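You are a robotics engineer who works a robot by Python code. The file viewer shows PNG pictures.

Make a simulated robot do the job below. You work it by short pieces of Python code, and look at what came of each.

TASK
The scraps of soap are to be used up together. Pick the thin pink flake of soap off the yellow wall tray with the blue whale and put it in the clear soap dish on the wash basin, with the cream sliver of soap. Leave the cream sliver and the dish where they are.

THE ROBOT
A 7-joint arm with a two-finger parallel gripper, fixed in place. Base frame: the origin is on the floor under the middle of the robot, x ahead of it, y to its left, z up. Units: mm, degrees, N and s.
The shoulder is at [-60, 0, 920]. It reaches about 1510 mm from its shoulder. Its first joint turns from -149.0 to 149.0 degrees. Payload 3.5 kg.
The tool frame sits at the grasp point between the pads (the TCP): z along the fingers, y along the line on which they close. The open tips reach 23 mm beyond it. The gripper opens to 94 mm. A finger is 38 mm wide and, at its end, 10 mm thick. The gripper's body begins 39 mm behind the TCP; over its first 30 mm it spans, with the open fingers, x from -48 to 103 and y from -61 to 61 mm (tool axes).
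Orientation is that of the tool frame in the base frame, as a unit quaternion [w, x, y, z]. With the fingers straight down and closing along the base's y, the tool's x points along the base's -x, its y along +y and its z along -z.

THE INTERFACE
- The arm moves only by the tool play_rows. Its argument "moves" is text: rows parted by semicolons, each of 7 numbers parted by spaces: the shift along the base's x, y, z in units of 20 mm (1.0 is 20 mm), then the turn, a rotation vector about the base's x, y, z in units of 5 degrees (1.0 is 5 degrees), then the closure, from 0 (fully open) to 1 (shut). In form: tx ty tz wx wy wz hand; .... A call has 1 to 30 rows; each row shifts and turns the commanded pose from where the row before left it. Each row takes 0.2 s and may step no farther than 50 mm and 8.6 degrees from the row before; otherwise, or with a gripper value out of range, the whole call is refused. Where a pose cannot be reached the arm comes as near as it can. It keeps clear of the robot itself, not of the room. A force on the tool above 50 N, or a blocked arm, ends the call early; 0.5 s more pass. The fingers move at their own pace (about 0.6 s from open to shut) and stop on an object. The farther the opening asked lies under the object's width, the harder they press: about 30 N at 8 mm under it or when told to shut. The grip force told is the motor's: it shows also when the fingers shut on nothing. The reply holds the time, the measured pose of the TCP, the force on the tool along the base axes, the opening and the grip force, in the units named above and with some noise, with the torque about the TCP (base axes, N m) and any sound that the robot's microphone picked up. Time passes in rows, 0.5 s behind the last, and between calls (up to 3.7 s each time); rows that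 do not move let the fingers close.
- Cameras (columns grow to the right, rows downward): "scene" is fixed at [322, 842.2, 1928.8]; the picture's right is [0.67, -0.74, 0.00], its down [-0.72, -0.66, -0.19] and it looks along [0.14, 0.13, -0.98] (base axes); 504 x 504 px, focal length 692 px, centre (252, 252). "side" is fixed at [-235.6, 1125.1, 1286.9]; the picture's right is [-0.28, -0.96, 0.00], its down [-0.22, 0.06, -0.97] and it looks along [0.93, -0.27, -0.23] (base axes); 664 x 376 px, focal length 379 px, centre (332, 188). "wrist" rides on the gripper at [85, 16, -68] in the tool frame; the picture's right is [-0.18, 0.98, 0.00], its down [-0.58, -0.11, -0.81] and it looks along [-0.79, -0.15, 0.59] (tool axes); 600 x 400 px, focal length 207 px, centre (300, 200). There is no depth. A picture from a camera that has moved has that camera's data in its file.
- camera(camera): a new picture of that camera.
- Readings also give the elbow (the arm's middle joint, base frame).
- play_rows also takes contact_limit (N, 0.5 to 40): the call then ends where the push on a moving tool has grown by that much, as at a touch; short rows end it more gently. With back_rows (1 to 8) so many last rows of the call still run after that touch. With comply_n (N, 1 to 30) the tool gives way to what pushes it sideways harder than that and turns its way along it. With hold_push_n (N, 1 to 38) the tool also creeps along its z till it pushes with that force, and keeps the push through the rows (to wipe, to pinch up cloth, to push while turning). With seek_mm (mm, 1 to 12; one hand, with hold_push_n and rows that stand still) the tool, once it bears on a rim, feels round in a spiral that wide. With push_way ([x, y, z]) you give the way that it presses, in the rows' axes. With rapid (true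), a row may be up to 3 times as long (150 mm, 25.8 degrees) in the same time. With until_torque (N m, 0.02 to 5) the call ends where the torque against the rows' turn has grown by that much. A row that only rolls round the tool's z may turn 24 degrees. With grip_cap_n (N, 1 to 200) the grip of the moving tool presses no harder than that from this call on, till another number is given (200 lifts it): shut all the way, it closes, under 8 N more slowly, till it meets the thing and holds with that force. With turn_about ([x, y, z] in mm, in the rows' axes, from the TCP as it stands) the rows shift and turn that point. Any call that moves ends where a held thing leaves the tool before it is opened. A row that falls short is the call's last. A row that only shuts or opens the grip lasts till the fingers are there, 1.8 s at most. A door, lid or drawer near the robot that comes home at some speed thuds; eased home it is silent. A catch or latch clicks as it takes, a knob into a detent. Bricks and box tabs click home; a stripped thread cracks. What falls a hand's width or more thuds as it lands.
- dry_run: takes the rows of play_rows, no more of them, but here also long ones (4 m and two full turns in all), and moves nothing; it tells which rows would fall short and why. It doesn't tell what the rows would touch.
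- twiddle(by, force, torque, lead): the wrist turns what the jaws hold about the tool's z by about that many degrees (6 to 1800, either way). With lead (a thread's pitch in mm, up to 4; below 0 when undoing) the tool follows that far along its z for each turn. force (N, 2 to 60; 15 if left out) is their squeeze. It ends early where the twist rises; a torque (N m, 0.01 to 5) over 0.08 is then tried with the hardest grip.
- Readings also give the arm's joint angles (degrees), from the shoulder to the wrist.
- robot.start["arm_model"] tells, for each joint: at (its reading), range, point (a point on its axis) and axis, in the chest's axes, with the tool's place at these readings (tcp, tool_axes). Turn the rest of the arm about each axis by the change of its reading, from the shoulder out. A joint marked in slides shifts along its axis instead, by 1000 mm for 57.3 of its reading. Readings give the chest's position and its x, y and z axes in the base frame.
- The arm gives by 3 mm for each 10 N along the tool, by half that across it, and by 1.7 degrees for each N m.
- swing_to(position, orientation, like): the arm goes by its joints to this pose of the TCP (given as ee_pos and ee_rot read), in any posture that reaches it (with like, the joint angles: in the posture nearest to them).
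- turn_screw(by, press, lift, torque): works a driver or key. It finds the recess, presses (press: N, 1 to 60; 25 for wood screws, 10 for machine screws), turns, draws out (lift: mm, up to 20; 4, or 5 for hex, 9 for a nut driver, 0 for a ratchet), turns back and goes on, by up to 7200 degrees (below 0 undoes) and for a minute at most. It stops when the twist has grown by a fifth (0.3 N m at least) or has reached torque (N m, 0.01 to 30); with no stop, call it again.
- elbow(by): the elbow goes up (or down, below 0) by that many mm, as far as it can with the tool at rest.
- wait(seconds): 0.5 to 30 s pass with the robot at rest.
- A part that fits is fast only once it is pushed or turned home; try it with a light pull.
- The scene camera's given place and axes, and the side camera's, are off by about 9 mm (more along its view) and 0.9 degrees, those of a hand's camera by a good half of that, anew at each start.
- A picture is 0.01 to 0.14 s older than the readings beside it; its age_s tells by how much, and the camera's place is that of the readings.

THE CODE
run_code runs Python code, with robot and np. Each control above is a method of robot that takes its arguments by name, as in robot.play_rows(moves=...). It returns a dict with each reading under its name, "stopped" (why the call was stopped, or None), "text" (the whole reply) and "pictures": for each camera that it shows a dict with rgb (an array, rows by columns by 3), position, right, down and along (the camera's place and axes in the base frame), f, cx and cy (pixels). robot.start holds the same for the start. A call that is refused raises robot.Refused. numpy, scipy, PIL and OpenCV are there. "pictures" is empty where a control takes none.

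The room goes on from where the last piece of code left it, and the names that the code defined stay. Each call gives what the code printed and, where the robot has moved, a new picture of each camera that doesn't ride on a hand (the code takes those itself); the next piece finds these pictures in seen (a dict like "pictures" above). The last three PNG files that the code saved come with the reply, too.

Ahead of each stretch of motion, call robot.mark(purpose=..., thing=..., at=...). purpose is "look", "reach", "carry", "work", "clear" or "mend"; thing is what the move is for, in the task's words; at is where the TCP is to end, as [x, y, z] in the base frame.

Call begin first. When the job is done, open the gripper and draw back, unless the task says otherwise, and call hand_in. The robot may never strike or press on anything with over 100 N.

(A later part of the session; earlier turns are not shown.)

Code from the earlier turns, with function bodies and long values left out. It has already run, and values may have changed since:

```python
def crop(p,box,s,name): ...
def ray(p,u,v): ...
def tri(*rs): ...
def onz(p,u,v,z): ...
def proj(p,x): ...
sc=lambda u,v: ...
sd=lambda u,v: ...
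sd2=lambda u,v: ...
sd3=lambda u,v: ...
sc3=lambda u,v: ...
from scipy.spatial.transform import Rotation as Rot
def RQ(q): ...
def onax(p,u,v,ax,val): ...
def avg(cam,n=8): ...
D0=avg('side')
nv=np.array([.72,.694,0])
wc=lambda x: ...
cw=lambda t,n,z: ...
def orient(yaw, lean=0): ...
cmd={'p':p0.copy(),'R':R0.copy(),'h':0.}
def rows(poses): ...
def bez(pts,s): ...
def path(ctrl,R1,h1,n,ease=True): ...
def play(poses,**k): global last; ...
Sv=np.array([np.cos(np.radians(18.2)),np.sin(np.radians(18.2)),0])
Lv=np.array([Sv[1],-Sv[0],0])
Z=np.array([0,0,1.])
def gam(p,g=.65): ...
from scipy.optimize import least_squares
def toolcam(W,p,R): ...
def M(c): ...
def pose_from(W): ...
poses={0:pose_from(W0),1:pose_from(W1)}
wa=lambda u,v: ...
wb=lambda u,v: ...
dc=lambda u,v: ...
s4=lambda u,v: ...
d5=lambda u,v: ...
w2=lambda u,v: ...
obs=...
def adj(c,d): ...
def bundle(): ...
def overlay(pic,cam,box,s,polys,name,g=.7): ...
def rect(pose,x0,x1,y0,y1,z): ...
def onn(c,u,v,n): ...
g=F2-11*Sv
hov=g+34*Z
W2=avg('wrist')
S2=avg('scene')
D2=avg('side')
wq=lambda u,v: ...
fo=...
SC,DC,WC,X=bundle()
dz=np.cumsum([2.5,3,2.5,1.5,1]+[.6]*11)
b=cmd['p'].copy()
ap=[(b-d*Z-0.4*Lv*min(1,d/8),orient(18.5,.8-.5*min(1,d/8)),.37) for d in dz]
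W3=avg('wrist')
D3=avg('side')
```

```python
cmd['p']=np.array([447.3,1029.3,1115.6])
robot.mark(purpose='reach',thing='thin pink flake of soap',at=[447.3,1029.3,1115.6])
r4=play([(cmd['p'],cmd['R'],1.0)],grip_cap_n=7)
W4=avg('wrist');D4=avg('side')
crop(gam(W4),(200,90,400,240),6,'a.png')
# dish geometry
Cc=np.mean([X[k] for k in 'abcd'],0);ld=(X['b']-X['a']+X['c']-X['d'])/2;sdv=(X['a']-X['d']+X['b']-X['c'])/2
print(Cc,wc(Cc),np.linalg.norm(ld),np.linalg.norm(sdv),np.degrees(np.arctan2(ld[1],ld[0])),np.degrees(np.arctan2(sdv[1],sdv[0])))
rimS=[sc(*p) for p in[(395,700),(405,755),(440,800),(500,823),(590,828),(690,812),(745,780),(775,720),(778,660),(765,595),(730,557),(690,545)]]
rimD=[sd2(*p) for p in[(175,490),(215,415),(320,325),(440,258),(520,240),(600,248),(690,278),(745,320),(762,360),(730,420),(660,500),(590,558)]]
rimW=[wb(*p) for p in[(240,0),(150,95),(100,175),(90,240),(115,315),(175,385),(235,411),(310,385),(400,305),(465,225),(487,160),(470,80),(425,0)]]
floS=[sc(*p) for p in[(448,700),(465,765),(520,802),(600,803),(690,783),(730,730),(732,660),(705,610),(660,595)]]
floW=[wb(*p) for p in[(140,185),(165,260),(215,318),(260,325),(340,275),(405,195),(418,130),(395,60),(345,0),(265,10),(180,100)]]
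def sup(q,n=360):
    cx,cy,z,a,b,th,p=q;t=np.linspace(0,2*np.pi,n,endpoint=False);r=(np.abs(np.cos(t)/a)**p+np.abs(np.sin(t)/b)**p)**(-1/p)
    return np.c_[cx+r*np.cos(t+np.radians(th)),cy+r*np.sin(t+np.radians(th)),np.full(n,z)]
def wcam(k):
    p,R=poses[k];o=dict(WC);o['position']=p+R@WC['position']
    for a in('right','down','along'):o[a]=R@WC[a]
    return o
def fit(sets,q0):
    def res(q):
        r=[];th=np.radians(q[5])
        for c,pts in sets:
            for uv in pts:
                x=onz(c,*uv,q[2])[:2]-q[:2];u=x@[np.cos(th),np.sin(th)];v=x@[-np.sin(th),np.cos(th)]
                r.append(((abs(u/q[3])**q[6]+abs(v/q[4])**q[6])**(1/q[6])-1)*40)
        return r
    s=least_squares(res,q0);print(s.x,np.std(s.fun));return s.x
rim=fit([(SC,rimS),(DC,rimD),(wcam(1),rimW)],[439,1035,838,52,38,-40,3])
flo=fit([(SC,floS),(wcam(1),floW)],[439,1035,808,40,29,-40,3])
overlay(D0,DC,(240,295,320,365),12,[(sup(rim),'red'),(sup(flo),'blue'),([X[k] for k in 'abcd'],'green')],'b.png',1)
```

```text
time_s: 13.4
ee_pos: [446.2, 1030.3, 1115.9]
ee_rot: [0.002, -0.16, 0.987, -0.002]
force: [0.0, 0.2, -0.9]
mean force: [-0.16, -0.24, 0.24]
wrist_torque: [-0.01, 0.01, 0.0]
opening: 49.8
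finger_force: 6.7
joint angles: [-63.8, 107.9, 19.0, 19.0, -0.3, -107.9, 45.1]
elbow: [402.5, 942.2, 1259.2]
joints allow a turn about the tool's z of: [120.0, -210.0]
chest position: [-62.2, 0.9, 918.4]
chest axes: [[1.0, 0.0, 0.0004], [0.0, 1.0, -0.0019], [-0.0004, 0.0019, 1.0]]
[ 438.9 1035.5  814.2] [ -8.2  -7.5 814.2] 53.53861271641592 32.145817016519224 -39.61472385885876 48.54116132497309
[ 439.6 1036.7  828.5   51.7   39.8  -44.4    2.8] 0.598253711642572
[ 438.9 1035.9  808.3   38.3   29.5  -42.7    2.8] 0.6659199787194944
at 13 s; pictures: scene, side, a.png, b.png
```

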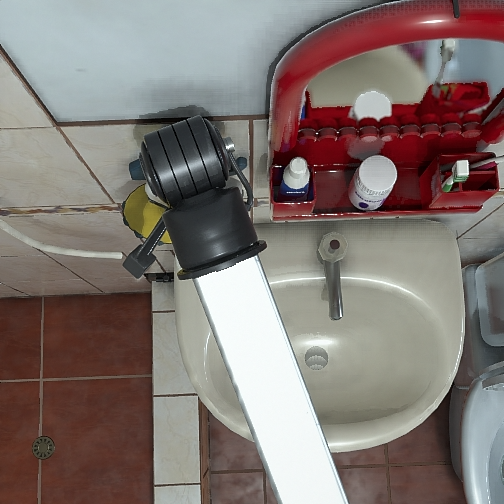

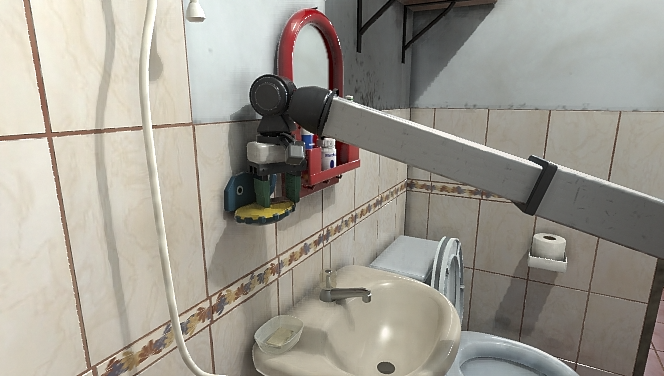

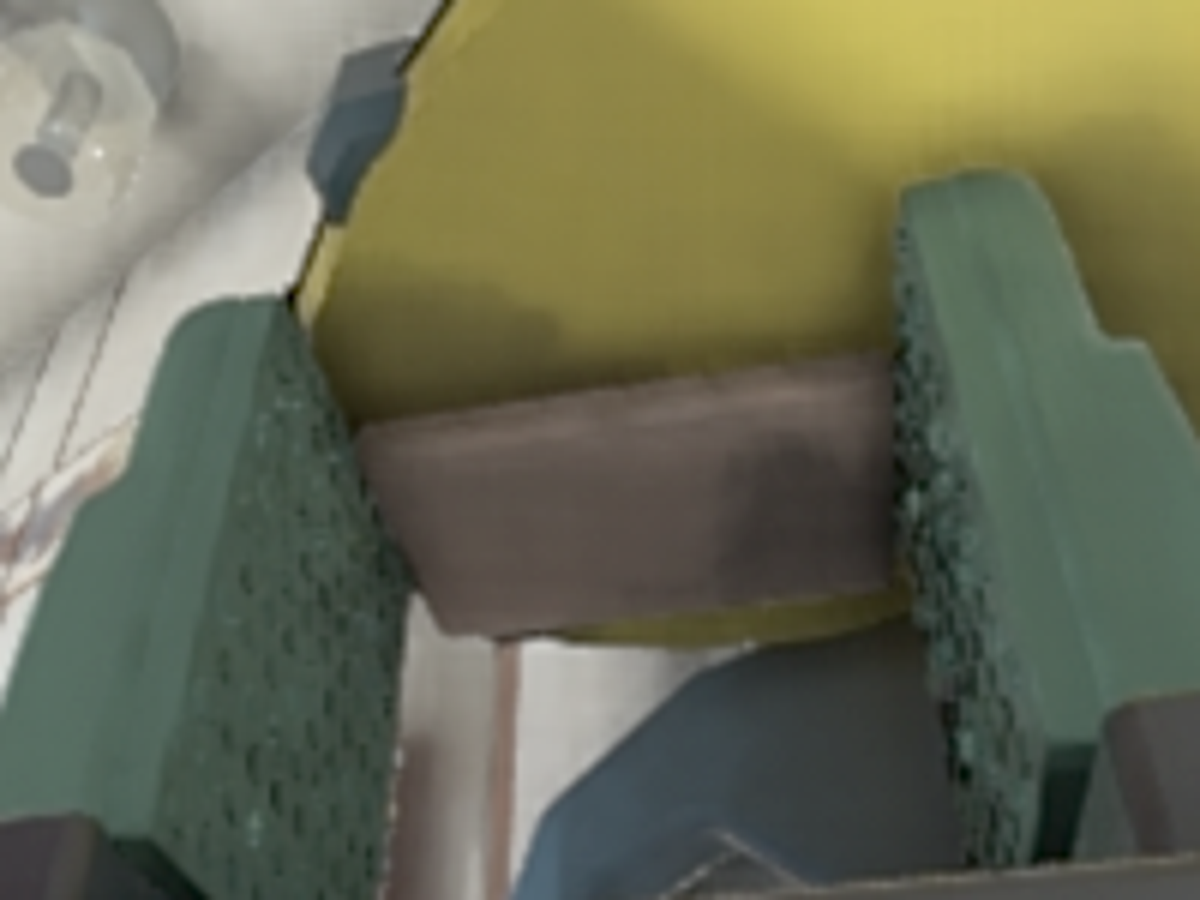

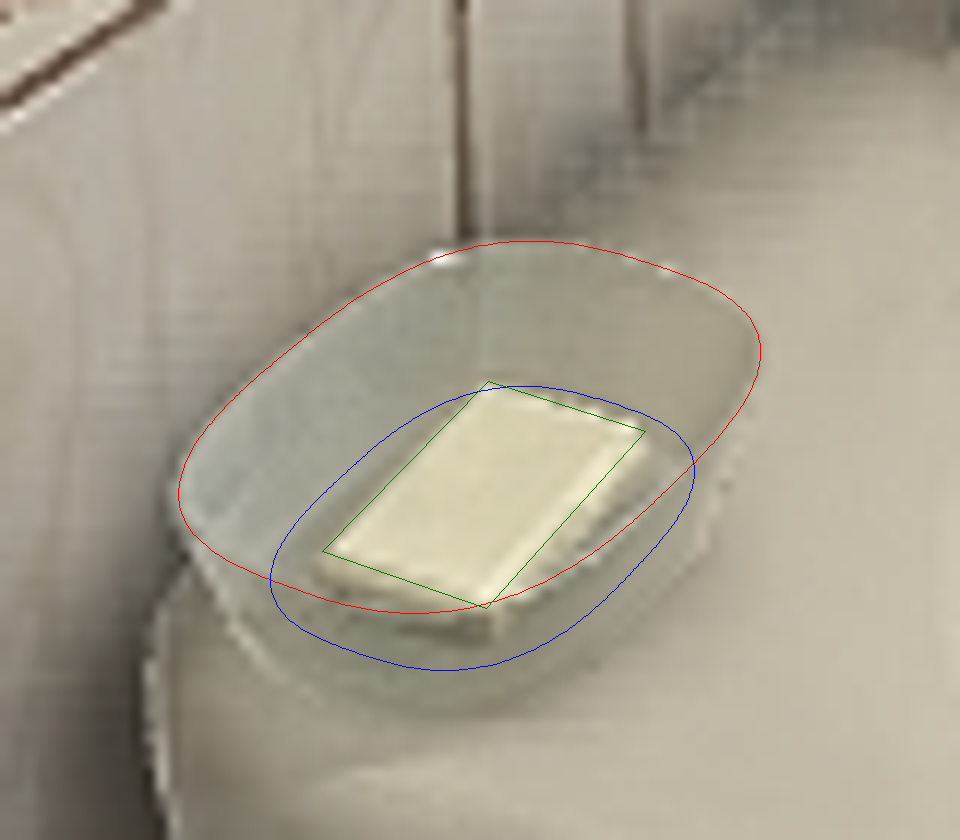

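```python
robot.mark(purpose='carry',thing='thin pink flake of soap',at=[436.5,1033,839])
b=cmd['p'].copy()
ap=path([b+14*Z-2*nv,b+16*Z-18*nv],orient(19.5,1),1.0,5)
r5=play(ap)
W5=avg('wrist');D5=avg('side')
crop(gam(W5),(200,90,400,240),6,'a.png')
crop(gam(D5),(210,120,320,240),9,'b.png')
print([wc(onz(SC,*sc(*uv),1090)) for uv in [(72,400),(170,588),(295,635),(430,640),(565,610),(675,545),(738,430)]])
print([wc(onn(DC,*sd(430,520),n)) for n in(-45,-30,-10,10)])
```

```text
time_s: 14.7
ee_pos: [434.2, 1016.9, 1130.5]
ee_rot: [0.008, -0.17, 0.985, -0.001]
force: [-0.2, -1.4, -0.1]
wrist_torque: [-0.02, -0.01, -0.03]
opening: 49.8
finger_force: 6.7
joint angles: [-64.1, 108.9, 18.7, 18.7, -0.7, -108.3, 44.3]
elbow: [389.2, 929.1, 1274.0]
joints allow a turn about the tool's z of: [120.0, -50.0]
chest position: [-62.2, 0.8, 918.4]
chest axes: [[1.0, 0.0, 0.0004], [0.0, 1.0, -0.0019], [-0.0004, 0.0019, 1.0]]
[array([ -97.7,    2.9, 1090. ]), array([ -77.4,  -37.1, 1090. ]), array([ -52. ,  -47.5, 1090. ]), array([ -24.6,  -49.2, 1090. ]), array([   2.8,  -43.7, 1090. ]), array([  25.4,  -30.7, 1090. ]), array([  38.7,   -6.9, 1090. ])]
[array([ -89.1,  -45. , 1082.9]), array([ -71.5,  -30. , 1075.1]), array([ -48. ,  -10. , 1064.6]), array([ -24.6,   10. , 1054.2])]
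at 15 s; pictures: scene, side, a.png, b.png
```

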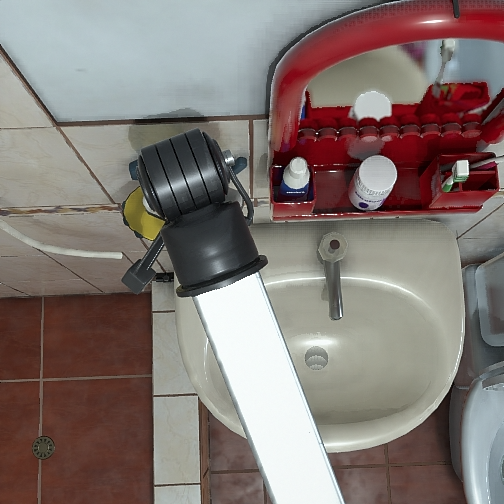

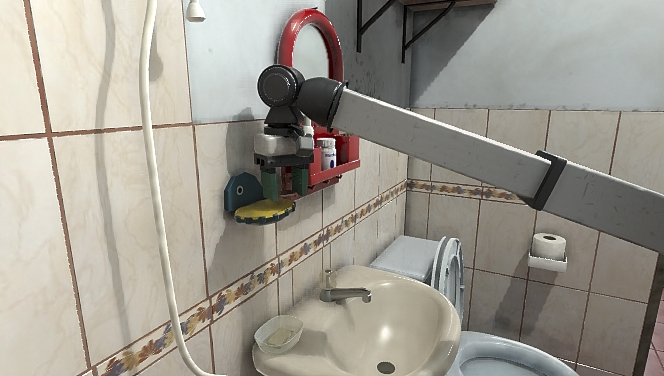

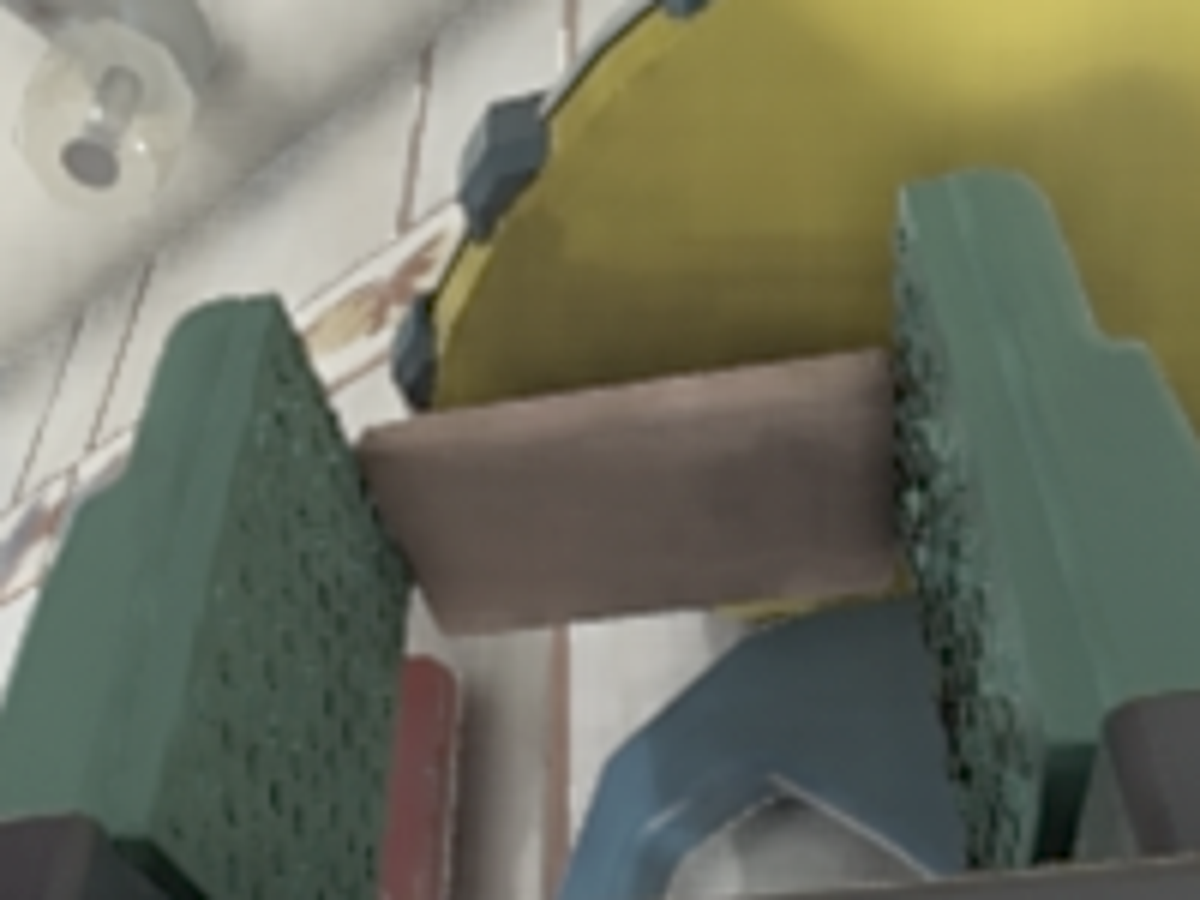

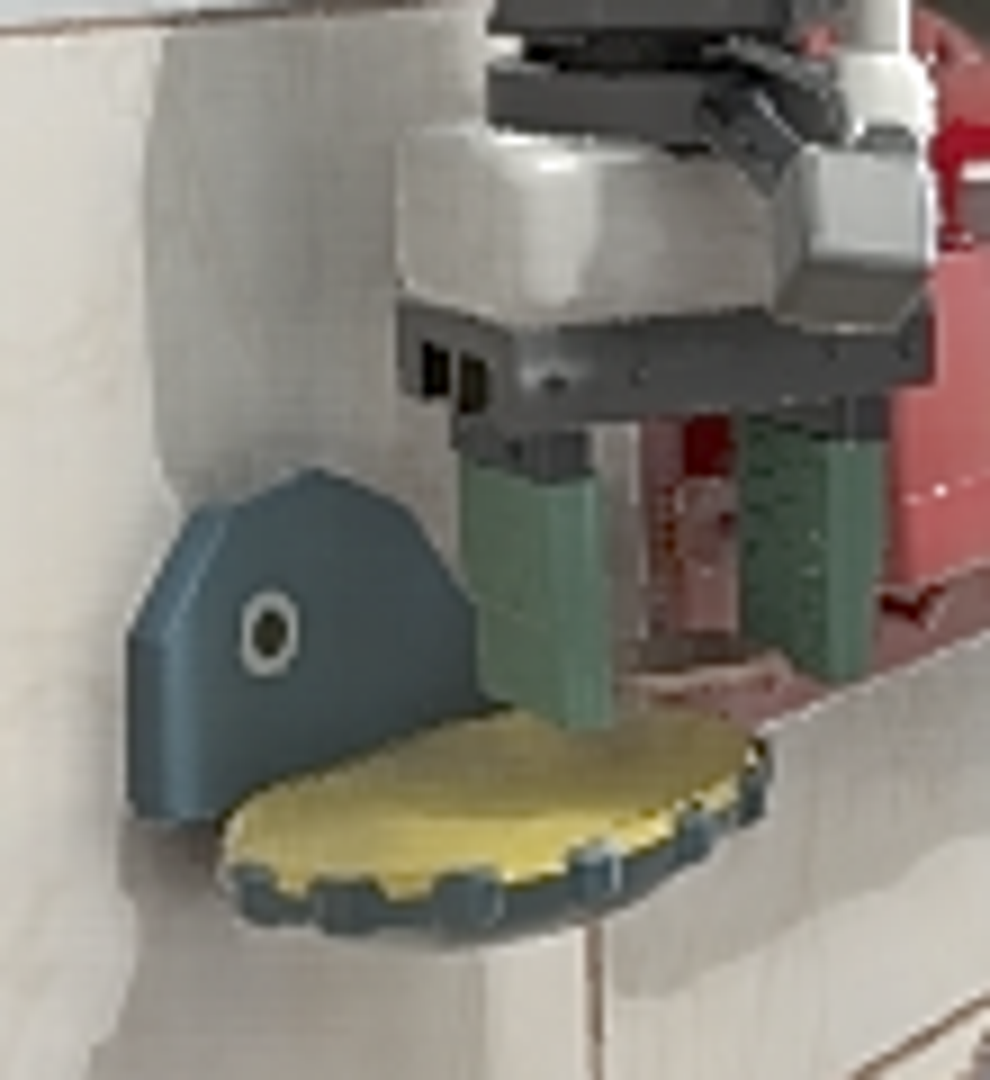

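```python
from scipy.spatial import cKDTree
def boxpts(x0,x1,y0,y1,z0,z1,s=4):
    g=np.meshgrid(*[np.linspace(a,b,max(2,int(abs(b-a)/s)+1)) for a,b in((x0,x1),(y0,y1),(z0,z1))]);return np.stack(g,-1).reshape(-1,3)
tr=[cw(-29.5+68*r*np.cos(a),-4+45*r*np.sin(a),z) for r in np.linspace(0,1,16) for a in np.linspace(0,6.283,120) for z in (1093,1087,1081-20*np.sqrt(1-r*r))]
tr+=[cw(*q) for q in boxpts(-85,58,37,50,1085,1153)]+[cw(*q) for q in boxpts(82,350,-26,50,1085,1260,8)]
TT=cKDTree(tr)
DT=cKDTree(np.vstack([sup(flo+(rim-np.array([0,0,0,1.5,1.5,0,0])-flo)*u) for u in np.linspace(0,1,25)]+[sup(rim)]))
def clear(p,R,o=50):
    fg=np.vstack([boxpts(-19,19,s*o/2,s*(o/2+10),0,23,1.5) for s in(1,-1)]+[boxpts(-20,20,s*o/2,s*(o/2+16),-39,3,3) for s in(1,-1)]+[boxpts(-25,5,-25,25,19,23,2)])
    body=np.vstack([fg,boxpts(-30,30,-48,48,-135,-39),boxpts(-48,103,-20,35,-90,-50)])
    w=p+R@[0,0,-172];a=w-[-60,0,920];a/=np.linalg.norm(a);ax=np.cross(a,R[:,2]);ax/=np.linalg.norm(ax);u=np.cross(ax,a)
    th=np.linspace(0,6.283,60)[:,None]
    wr=np.vstack([w+s*ax+r*(np.cos(th)*a+np.sin(th)*u) for s,r in((-45,20),(-30,38),(-15,38),(0,38),(15,38),(30,38),(45,20))]+[w-s*a+r*(np.cos(th)*ax+np.sin(th)*u) for s,r in((40,38),(60,42),(88,47),(130,45))])
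    return round(TT.query(np.vstack([p+body@R.T,wr]))[0].min(),1),round(DT.query(p+fg@R.T)[0].min(),1)
hv2=cw(-8,-38,877)
ap=path([cw(-2,-150,1145),cw(-6,-135,980),hv2],orient(47.5,20),1.0,20)
for q,R,_ in ap: print(wc(q),clear(q,R))
dv=np.array([np.cos(np.radians(47.5)),np.sin(np.radians(47.5)),0])
fin=np.array([439.2,1036,838.5])-4*dv
print(clear(fin,orient(47.5,0),55))
print(robot.dry_run(moves=rows(ap+[(fin,orient(47.5,0),1)]))['text'])
```

```text
[   2.   -26.2 1131.8] (np.float64(15.5), np.float64(280.1))
[   1.8  -33.1 1132.3] (np.float64(15.9), np.float64(280.4))
[   1.4  -44.1 1132.2] (np.float64(15.7), np.float64(280.2))
[   0.8  -58.4 1130.3] (np.float64(14.3), np.float64(278.7))
[   0.1  -75.  1124.7] (np.float64(10.1), np.float64(274.2))
[  -0.8  -91.4 1113.4] (np.float64(9.7), np.float64(264.5))
[  -1.8 -104.4 1095.8] (np.float64(22.9), np.float64(248.8))
[  -2.8 -112.1 1073.6] (np.float64(34.1), np.float64(228.5))
[  -3.7 -114.6 1049.2] (np.float64(24.1), np.float64(205.6))
[  -4.5 -112.8 1024.3] (np.float64(20.3), np.float64(181.5))
[  -5.2 -107.8  999.7] (np.float64(21.9), np.float64(157.2))
[  -5.8 -100.3  976.4] (np.float64(22.7), np.float64(133.3))
[ -6.3 -91.1 954.7] (np.float64(27.3), np.float64(110.5))
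[ -6.8 -80.9 935.1] (np.float64(38.4), np.float64(89.2))
[ -7.2 -70.4 918.1] (np.float64(31.1), np.float64(69.8))
[ -7.5 -60.4 903.7] (np.float64(25.3), np.float64(53.2))
[ -7.7 -51.4 892.3] (np.float64(22.8), np.float64(39.6))
[ -7.9 -44.3 883.9] (np.float64(21.9), np.float64(29.1))
[ -8.  -39.7 878.8] (np.float64(21.6), np.float64(22.7))
[ -8. -38. 877.] (np.float64(21.7), np.float64(20.7))
(np.float64(13.1), np.float64(0.3))
every row is in reach
at 15 s; pictures: scene, side
```

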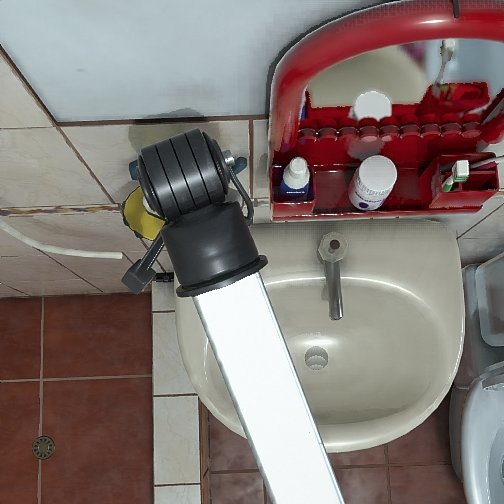

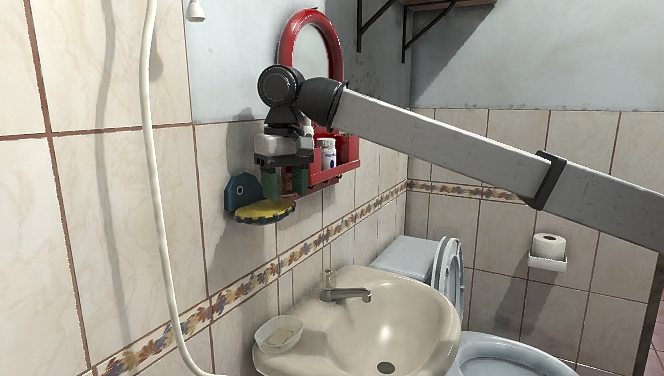

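```python
ap=path([cw(-2,-175,1158),cw(-6,-140,980),hv2],orient(47.5,20),1.0,20)
print(min(clear(q,R)[0] for q,R,_ in ap))
robot.mark(purpose='carry',thing='thin pink flake of soap',at=[float(v) for v in fin])
r6=play(ap)
W6=avg('wrist');D6=avg('side');S6=avg('scene')
poses[6]=pose_from(W6);print(hv2,poses[6][0],Rot.from_matrix(poses[6][1]@cmd['R'].T).as_rotvec(degrees=True))
overlay(W6,wcam(6),(170,70,430,240),5,[(sup(rim),'red'),(sup(flo),'blue'),([X[k] for k in 'abcd'],'green')],'a.png',.9)
crop(gam(W6,.9),(170,70,430,240),5,'c.png')
crop(gam(D6,.8),(220,180,370,370),6,'b.png')
```

```text
15.7
time_s: 19.0
ee_pos: [415.7, 1014.2, 876.2]
ee_rot: [0.16, -0.396, 0.901, 0.07]
force: [0.0, 0.9, 0.1]
wrist_torque: [0.02, -0.01, 0.02]
opening: 49.8
finger_force: 6.3
joint angles: [-65.7, 96.4, 15.2, 15.2, -6.3, -77.2, 18.7]
elbow: [336.2, 879.9, 1029.1]
joints allow a turn about the tool's z of: [150.0, -190.0]
chest position: [-62.2, 0.8, 918.4]
chest axes: [[1.0, 0.0, 0.0004], [0.0, 1.0, -0.0018], [-0.0004, 0.0018, 1.0]]
[ 417.1 1014.2  877. ] [ 416.1 1013.4  876.3] [ 0.3 -0.1  0.1]
at 19 s; pictures: scene, side, a.png, c.png, b.png
```

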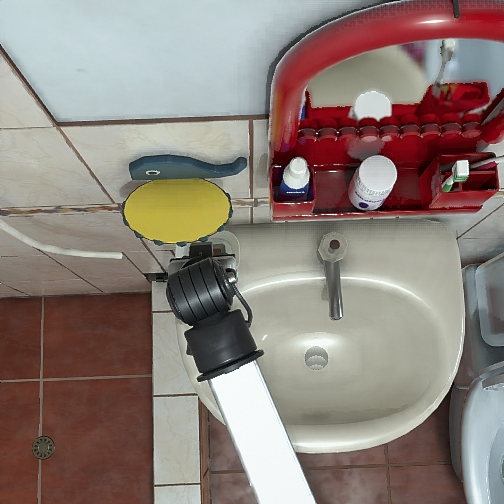

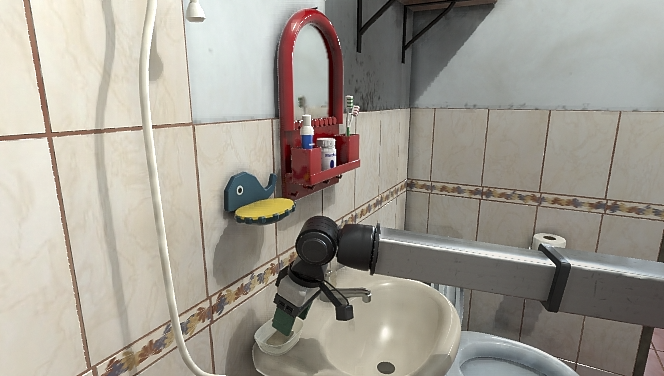

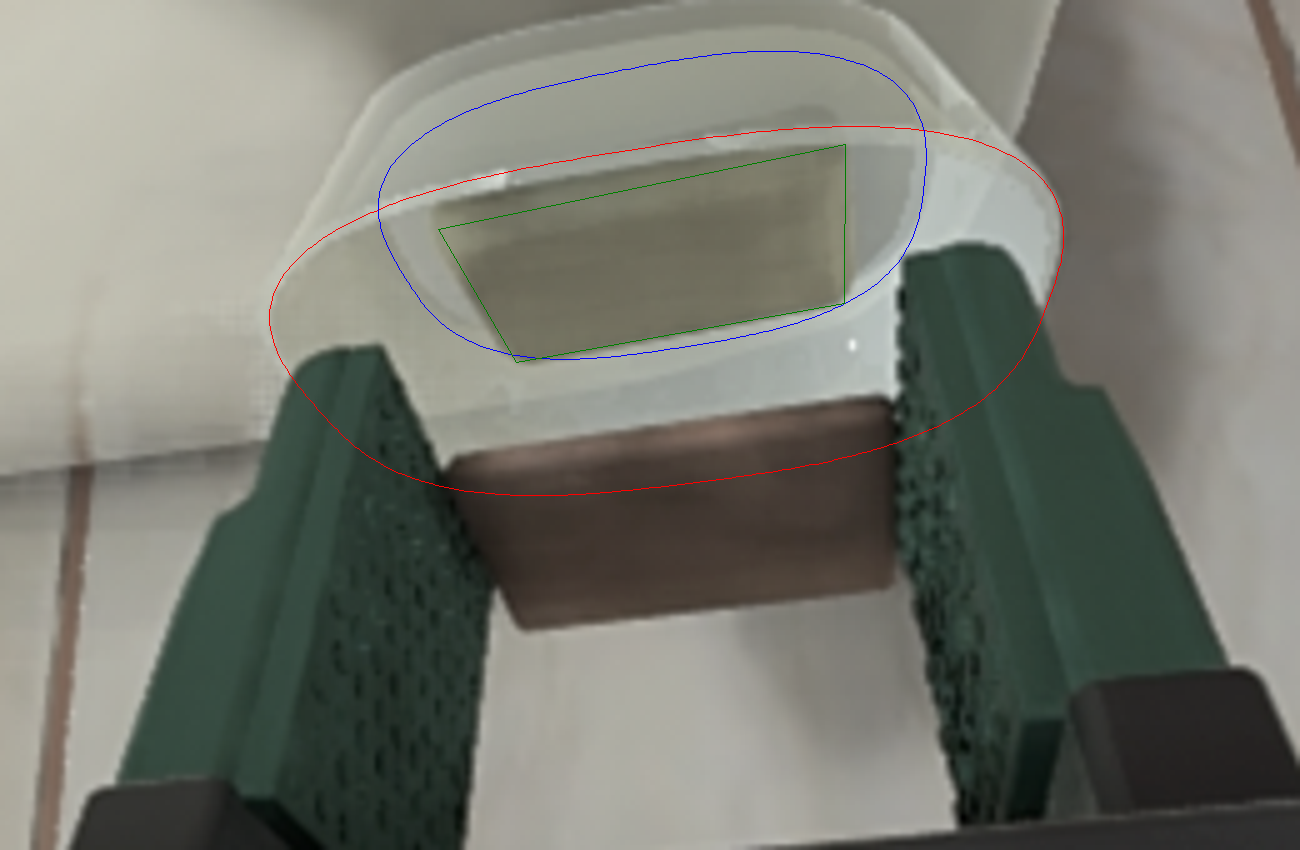

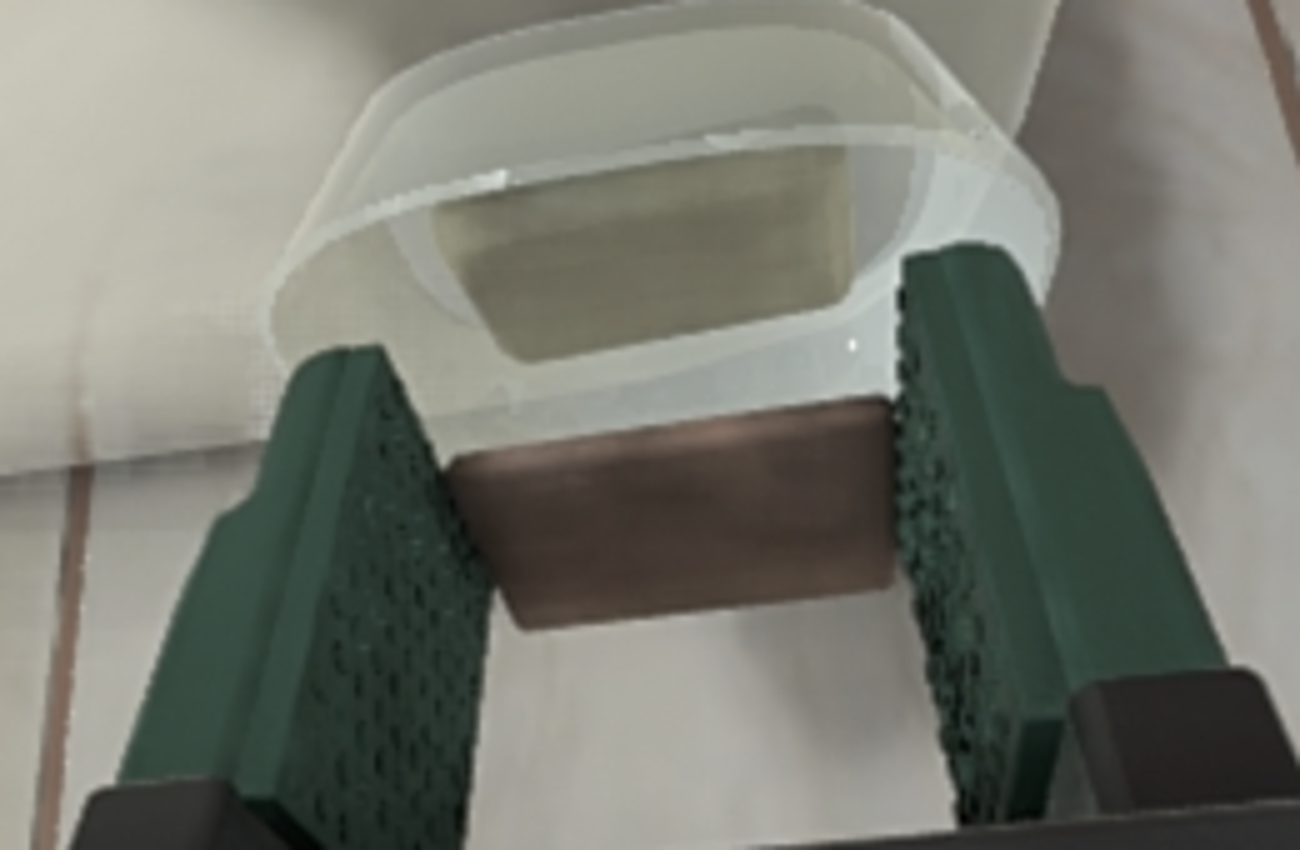

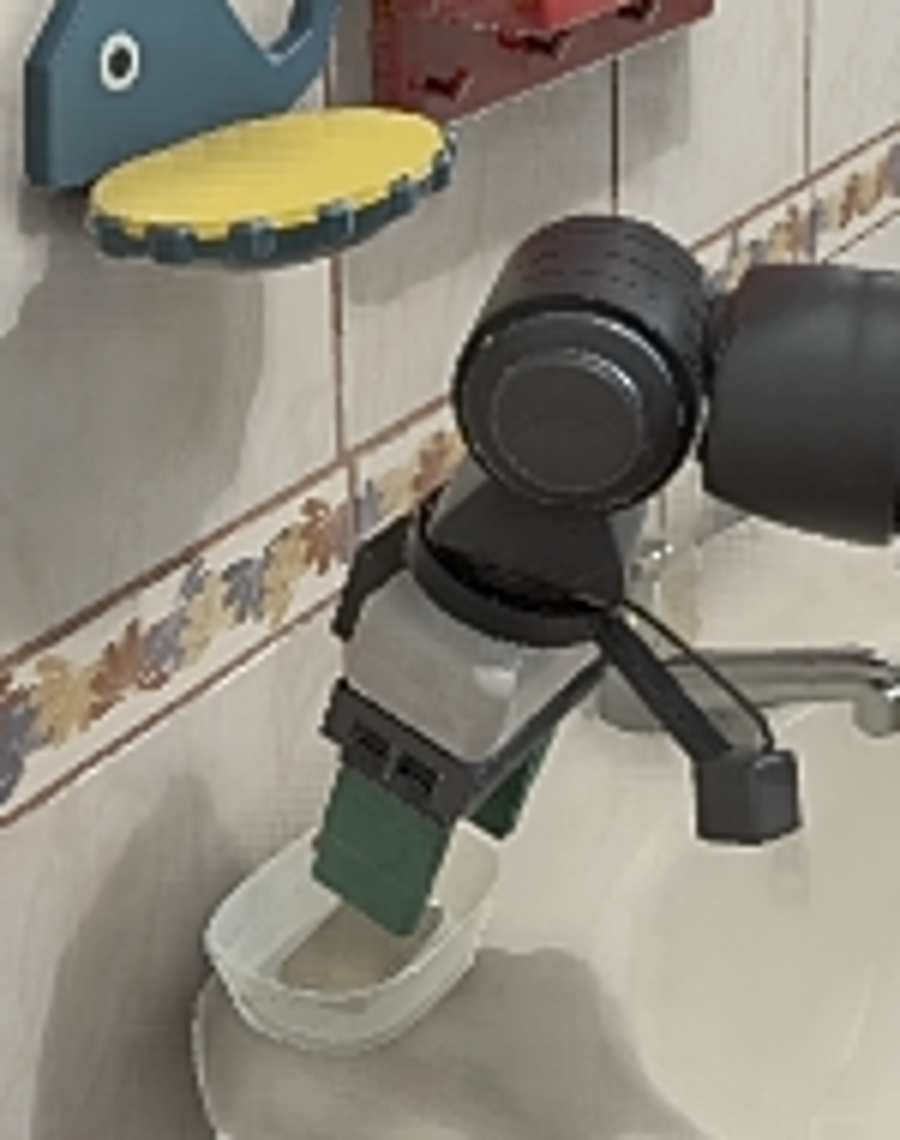

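```python
w6=lambda u,v:(170+u/5,70+v/5)
rim6=[w6(*p) for p in[(282,360),(268,315),(300,255),(380,207),(500,174),(720,134),(850,124),(960,135),(1035,175),(1060,235),(1048,295)]]
flo6=[w6(*p) for p in[(465,320),(420,280),(390,228),(885,272),(912,215),(915,160)]]
rim=fit([(SC,rimS),(DC,rimD),(wcam(1),rimW),(wcam(6),rim6)],rim)
flo=fit([(SC,floS),(wcam(1),floW),(wcam(6),flo6)],flo)
for k,uv in (('a',(845,303)),('b',(518,364))): print(k,tri(ray(SC,*obs[k][0][1]),ray(wcam(6),*w6(*uv))))
flo_in=flo-np.array([0,0,0,.5,.5,0,0])
DT=cKDTree(np.vstack([sup(flo_in+(rim-np.array([0,0,0,2,2,0,0])-flo_in)*u) for u in np.linspace(0,1,25)]+[sup(rim)]))
Cd=np.r_[(rim[:2]+flo[:2])/2,0]
for off in(1,2,3,4):
    print(off,[clear(Cd+z*Z-off*dv,orient(46.5,0),o)[1] for z in(837.5,839) for o in(50,54)])
fin=Cd+838*Z-2*dv
cmd['p']=np.array([416.0,1013.7,876.3])
ap=path([fin+24*Z-3*dv,fin+5*Z],orient(46.5,0),1.0,10)
for q,R,_ in ap: print(wc(q),clear(q,R))
```

```text
[ 439.7 1036.7  828.4   51.7   39.9  -44.3    2.8] 0.5327711458115837
[ 439.3 1036.4  805.6   38.    29.6  -43.1    2.9] 0.7866919245979532
a (array([ 429.2, 1064.5,  814.9]), [0.1, 0.1])
b (array([ 469.6, 1030.7,  814.7]), [0.0, 0.0])
1 [np.float64(2.3), np.float64(0.9), np.float64(3.0), np.float64(1.6)]
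2 [np.float64(1.8), np.float64(0.5), np.float64(2.4), np.float64(1.2)]
3 [np.float64(1.2), np.float64(0.5), np.float64(1.8), np.float64(0.6)]
4 [np.float64(0.6), np.float64(0.1), np.float64(1.3), np.float64(0.1)]
[ -8.4 -38.  875.7] (np.float64(20.8), np.float64(19.6))
[ -8.4 -34.8 874. ] (np.float64(15.4), np.float64(17.9))
[ -8.4 -30.3 871.2] (np.float64(8.8), np.float64(15.6))
[ -8.3 -25.1 867.6] (np.float64(3.1), np.float64(12.5))
[ -8.3 -19.8 863.1] (np.float64(0.3), np.float64(9.1))
[ -8.3 -15.1 857.9] (np.float64(0.3), np.float64(7.0))
[ -8.3 -11.6 852.6] (np.float64(1.4), np.float64(6.7))
[ -8.4  -9.5 847.7] (np.float64(4.8), np.float64(5.7))
[ -8.4  -8.6 844.3] (np.float64(7.4), np.float64(4.7))
[ -8.4  -8.3 843. ] (np.float64(8.4), np.float64(4.2))
at 19 s; pictures: none, as the robot has not moved
```

```python
tip0=cmd['p']+23*cmd['R'][:,2];tip1=Cd+818.5*Z-1.5*dv
def inpose(u,h=1.0):
    q=bez([tip0,tip1+24*Z-2*dv,tip1],u);R=orient(47.5-u,20-17*u**2.5)
    return q-23*R[:,2],R,h
us=np.linspace(0,1,13)[1:];us=us*us*(3-2*us);us=1-(1-us)**1.2
ap=[inpose(u) for u in us[:-1]]
for i in range(1,9):
    R=orient(46.5,max(1,3-.5*i));q=tip1-.6*i*Z;ap.append((q-23*R[:,2],R,1.0))
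for q,R,_ in ap: print(wc(q),clear(q,R))
```

```text
[ -8.4 -38.1 875.7] (np.float64(22.4), np.float64(19.5))
[ -8.3 -35.5 874.1] (np.float64(21.1), np.float64(17.6))
[ -8.3 -31.8 871.4] (np.float64(19.6), np.float64(15.0))
[ -8.2 -27.6 868. ] (np.float64(17.7), np.float64(11.6))
[ -8.1 -23.4 863.8] (np.float64(15.4), np.float64(8.1))
[ -8.1 -19.6 859.3] (np.float64(13.0), np.float64(6.2))
[ -8.2 -16.2 854.6] (np.float64(11.2), np.float64(6.0))
[ -8.2 -13.5 850.2] (np.float64(9.9), np.float64(5.5))
[ -8.3 -11.4 846.4] (np.float64(10.0), np.float64(4.7))
[ -8.4 -10.  843.5] (np.float64(10.6), np.float64(4.0))
[ -8.4  -9.2 841.9] (np.float64(11.2), np.float64(3.5))
[ -8.4  -8.8 840.9] (np.float64(11.7), np.float64(3.3))
[ -8.4  -8.6 840.3] (np.float64(11.9), np.float64(3.0))
[ -8.4  -8.4 839.7] (np.float64(12.3), np.float64(2.8))
[ -8.4  -8.2 839.1] (np.float64(12.6), np.float64(2.7))
[ -8.4  -8.2 838.5] (np.float64(13.2), np.float64(2.4))
[ -8.4  -8.2 837.9] (np.float64(13.8), np.float64(2.2))
[ -8.4  -8.2 837.3] (np.float64(14.4), np.float64(1.8))
[ -8.4  -8.2 836.7] (np.float64(15.0), np.float64(1.6))
at 19 s; pictures: none, as the robot has not moved
```

```python
robot.mark(purpose='carry',thing='thin pink flake of soap',at=[float(v) for v in ap[-3][0]])
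r7=play(ap,contact_limit=2)
W7=avg('wrist');D7=avg('side')
poses[7]=pose_from(W7)
overlay(W7,wcam(7),(170,70,430,240),5,[(sup(rim),'red'),([X[k] for k in 'abcd'],'green')],'a.png',.7)
crop(gam(D7,.8),(220,180,370,370),6,'b.png')
```

```text
time_s: 23.4
ee_pos: [439.1, 1035.5, 840.5]
ee_rot: [0.008, -0.396, 0.918, 0.003]
force: [0.2, 0.4, 0.2]
wrist_torque: [-0.02, -0.01, 0.01]
opening: 49.8
finger_force: 5.9
joint angles: [-64.2, 94.7, 17.5, 17.5, -0.3, -93.7, 17.6]
elbow: [395.6, 941.1, 1004.3]
joints allow a turn about the tool's z of: [150.0, -190.0]
chest position: [-62.2, 0.8, 918.4]
chest axes: [[1.0, 0.0, 0.0004], [0.0, 1.0, -0.0019], [-0.0004, 0.0019, 1.0]]
stopped in row 19: the force on the tool changed by as much as was asked; the commanded pose now lies on the row's line, as far along as the tool got
at 23 s; pictures: scene, side, a.png, b.png
```

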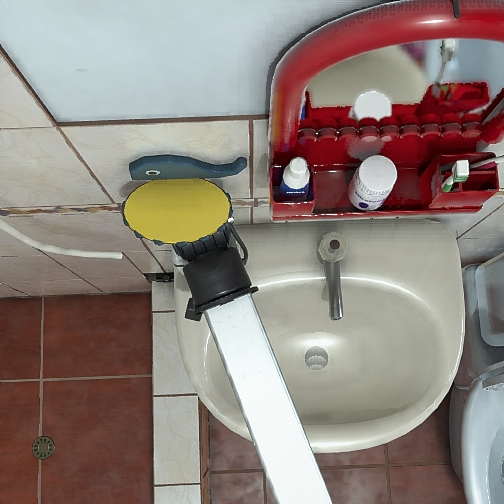

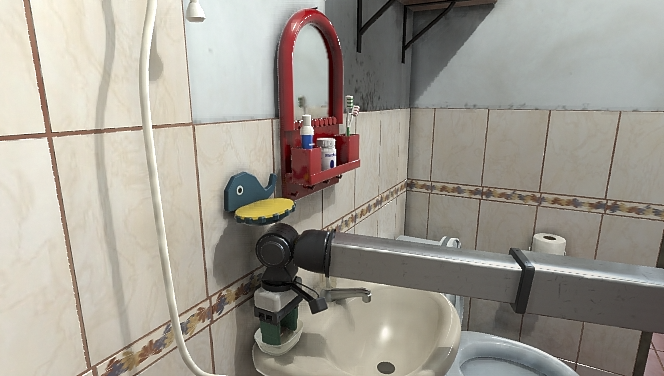

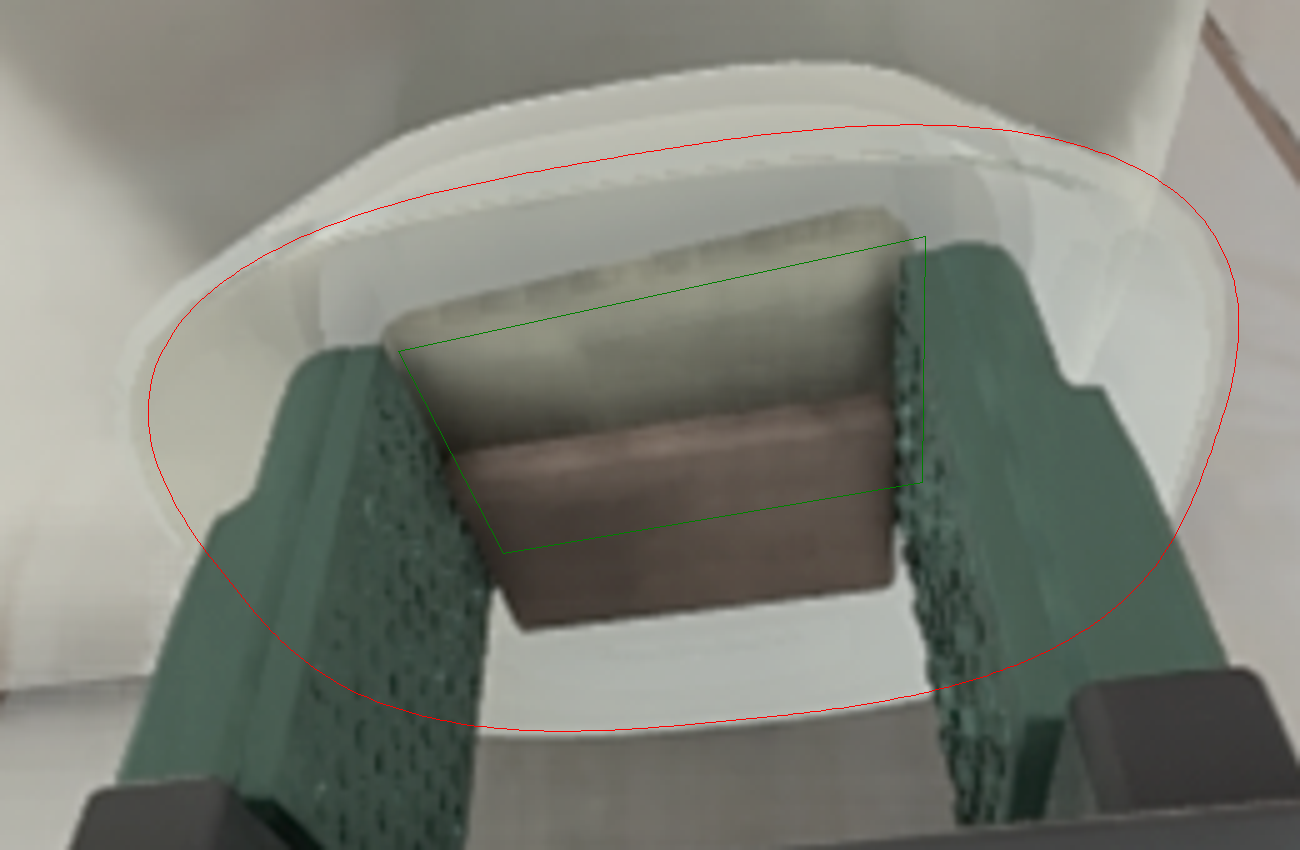

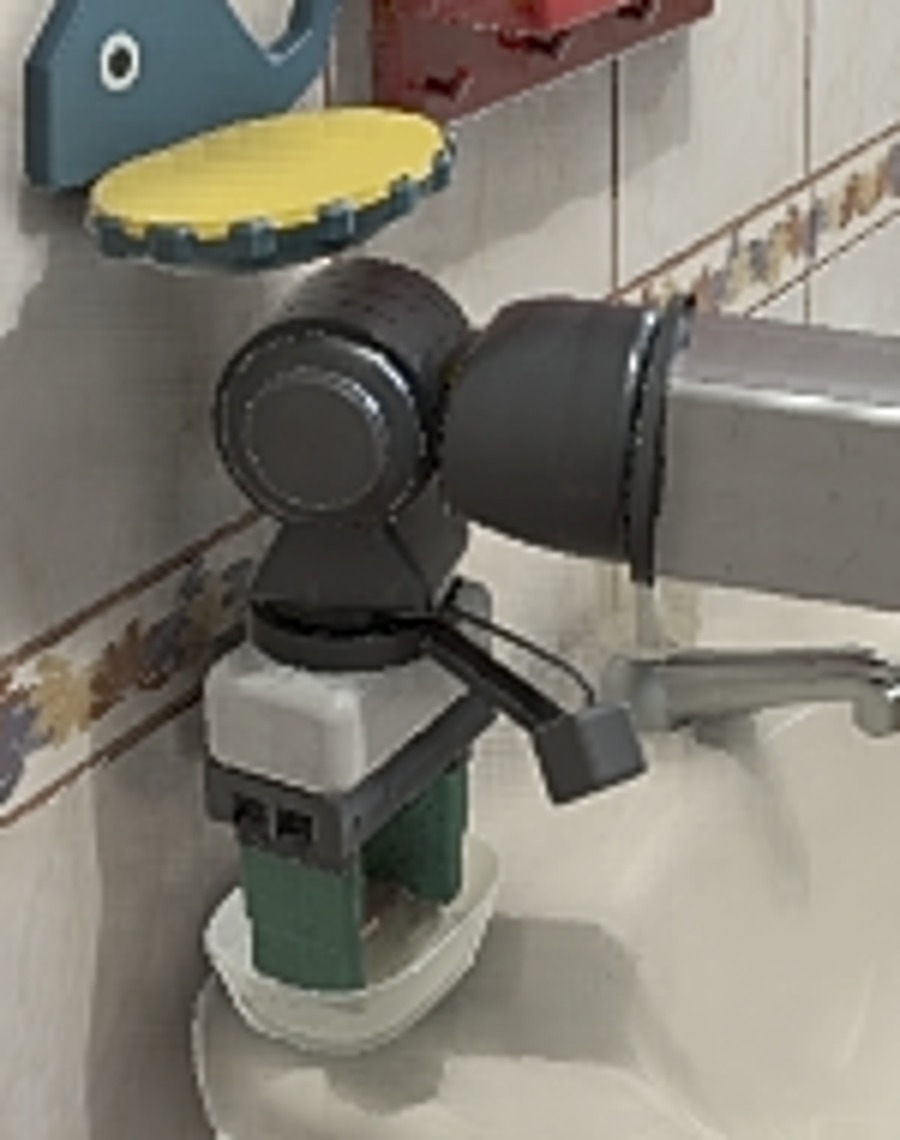

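```python
crop(gam(W7,1.0),(170,70,430,240),5,'a.png')
print(poses[7][0])
for uv in[(400,315),(640,255),(870,207)]:print('cream front low',onax(WC,*w6(*uv),2,31.5))
for uv in[(523,631),(893,583)]:print('flake back top',onax(WC,*w6(*uv),2,19))
for uv in[(455,455),(880,396)]:print('flake front low',onax(WC,*w6(*uv),2,22.5))
rim7=[w6(*p) for p in[(190,555),(130,470),(115,400),(130,335),(185,282),(480,735),(600,738),(760,725),(920,700),(1180,520),(1215,400),(1225,300),(1200,225)]]
def res(d):
    c=wcam(7);c['position']=c['position']+d;q=rim;th=np.radians(q[5]);r=[]
    for uv in rim7:
        x=onz(c,*uv,q[2])[:2]-q[:2];u=x@[np.cos(th),np.sin(th)];v=x@[-np.sin(th),np.cos(th)]
        r.append(((abs(u/q[3])**q[6]+abs(v/q[4])**q[6])**(1/q[6])-1)*40)
    return r
d=least_squares(res,np.zeros(3)).x;pt=poses[7][0]+d;print(d,pt,wc(pt),wc(Cd),wc(Cc))
for off in(0,1.5,2.5):print(off,clear(pt-off*dv,poses[7][1],50),clear(pt-off*dv,poses[7][1],54))
```

```text
[ 439.9 1034.1  840.2]
cream front low [ 15.5 -26.   31.5]
cream front low [17.6  0.6 31.5]
cream front low [18.4 23.7 31.5]
flake back top [-24.8 -23.2  19. ]
flake back top [-24.2  24.1  19. ]
flake front low [  3.  -23.1  22.5]
flake front low [ 2.4 23.3 22.5]
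[-0.1  2.2 -1.9] [ 439.8 1036.3  838.4] [ -8.2  -6.4 838.4] [-8.5 -6.3  0. ] [ -8.2  -7.5 814.2]
0 (np.float64(13.3), np.float64(2.9)) (np.float64(13.3), np.float64(1.4))
1.5 (np.float64(13.4), np.float64(2.3)) (np.float64(13.4), np.float64(0.9))
2.5 (np.float64(13.4), np.float64(1.7)) (np.float64(13.4), np.float64(0.4))
at 23 s; pictures: a.png
```

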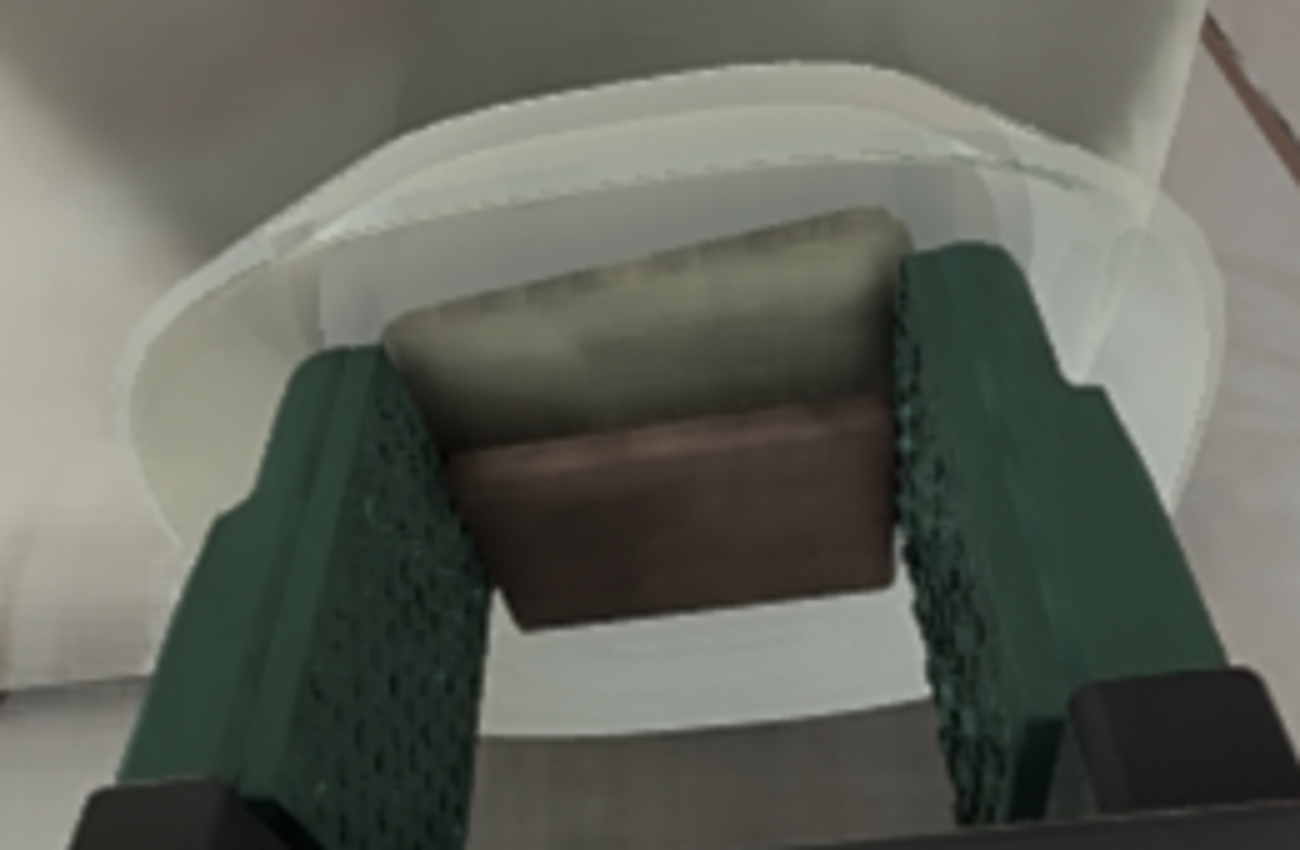

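```python
cmd['p']=pt.copy();R=cmd['R']
rel=pt-3*dv+.6*Z
robot.mark(purpose='carry',thing='thin pink flake of soap',at=[float(v) for v in rel])
play([(pt-1*dv+.6*Z,R,1.0),(rel,R,1.0)])
robot.mark(purpose='clear',thing='thin pink flake of soap',at=[float(v) for v in rel])
r8=play([(rel,R,.425)])
W8=avg('wrist')
crop(gam(W8,.8),(170,70,430,240),5,'a.png')
t0=cmd['p']+23*R[:,2];t1=cw(-8,-170,925)
out=[]
for i in range(1,15):
    u=i/14;u=u*u*(3-2*u)
    q=bez([t0,t0+38*Z,cw(-8,-70,875),t1],u);Q=orient(46.5,1+21*(1-(1-min(1,u/.45))**2))
    out.append((q-23*Q[:,2],Q,.425*float(np.clip(1-(u-.45)/.4,0,1))))
for q,Q,h in out:print(wc(q),round(h,2),clear(q,Q,94*(1-h)))
```

```text
time_s: 24.2
ee_pos: [437.7, 1035.1, 839.4]
ee_rot: [0.008, -0.396, 0.918, 0.003]
force: [0.5, 0.7, 1.1]
wrist_torque: [0.02, -0.02, 0.0]
opening: 49.8
finger_force: 6.6
joint angles: [-64.3, 94.7, 17.4, 17.4, -0.3, -93.7, 17.7]
elbow: [392.2, 939.2, 1006.0]
joints allow a turn about the tool's z of: [150.0, -190.0]
chest position: [-62.2, 0.8, 918.4]
chest axes: [[1.0, 0.0, 0.0004], [0.0, 1.0, -0.0019], [-0.0004, 0.0019, 1.0]]
time_s: 24.8
ee_pos: [438.0, 1035.3, 839.7]
ee_rot: [0.008, -0.396, 0.918, 0.003]
force: [-0.6, 0.2, 0.6]
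mean force: [-0.14, -0.24, -0.29]
wrist_torque: [0.02, -0.03, 0.06]
opening: 53.7
finger_force: 0.1
joint angles: [-64.3, 94.7, 17.4, 17.4, -0.3, -93.7, 17.7]
elbow: [392.1, 940.8, 1008.1]
joints allow a turn about the tool's z of: [150.0, -190.0]
chest position: [-62.2, 0.9, 918.4]
chest axes: [[1.0, 0.0, 0.0004], [0.0, 1.0, -0.0019], [-0.0004, 0.0019, 1.0]]
[ -8.   -9.9 840.6] 0.42 (np.float64(12.0), np.float64(0.9))
[ -7.9 -11.8 845. ] 0.42 (np.float64(10.1), np.float64(2.1))
[ -7.8 -15.7 851.4] 0.42 (np.float64(10.1), np.float64(3.4))
[ -7.7 -22.1 859.1] 0.42 (np.float64(13.4), np.float64(4.0))
[ -7.7 -31.6 867.7] 0.42 (np.float64(20.9), np.float64(11.4))
[ -7.6 -44.5 877.1] 0.42 (np.float64(31.1), np.float64(22.4))
[ -7.6 -60.6 887.3] 0.37 (np.float64(41.6), np.float64(37.3))
[ -7.6 -80.  898. ] 0.26 (np.float64(56.1), np.float64(54.2))
[  -7.6 -101.6  908.8] 0.15 (np.float64(75.2), np.float64(72.4))
[  -7.6 -123.9  919.6] 0.05 (np.float64(86.0), np.float64(91.7))
[  -7.6 -144.9  929.8] 0.0 (np.float64(98.6), np.float64(111.7))
[  -7.6 -162.4  938.3] 0.0 (np.float64(111.3), np.float64(129.3))
[  -7.6 -174.3  944.2] 0.0 (np.float64(120.1), np.float64(141.6))
[  -7.6 -178.6  946.3] 0.0 (np.float64(123.3), np.float64(146.2))
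at 25 s; pictures: scene, side, a.png
```

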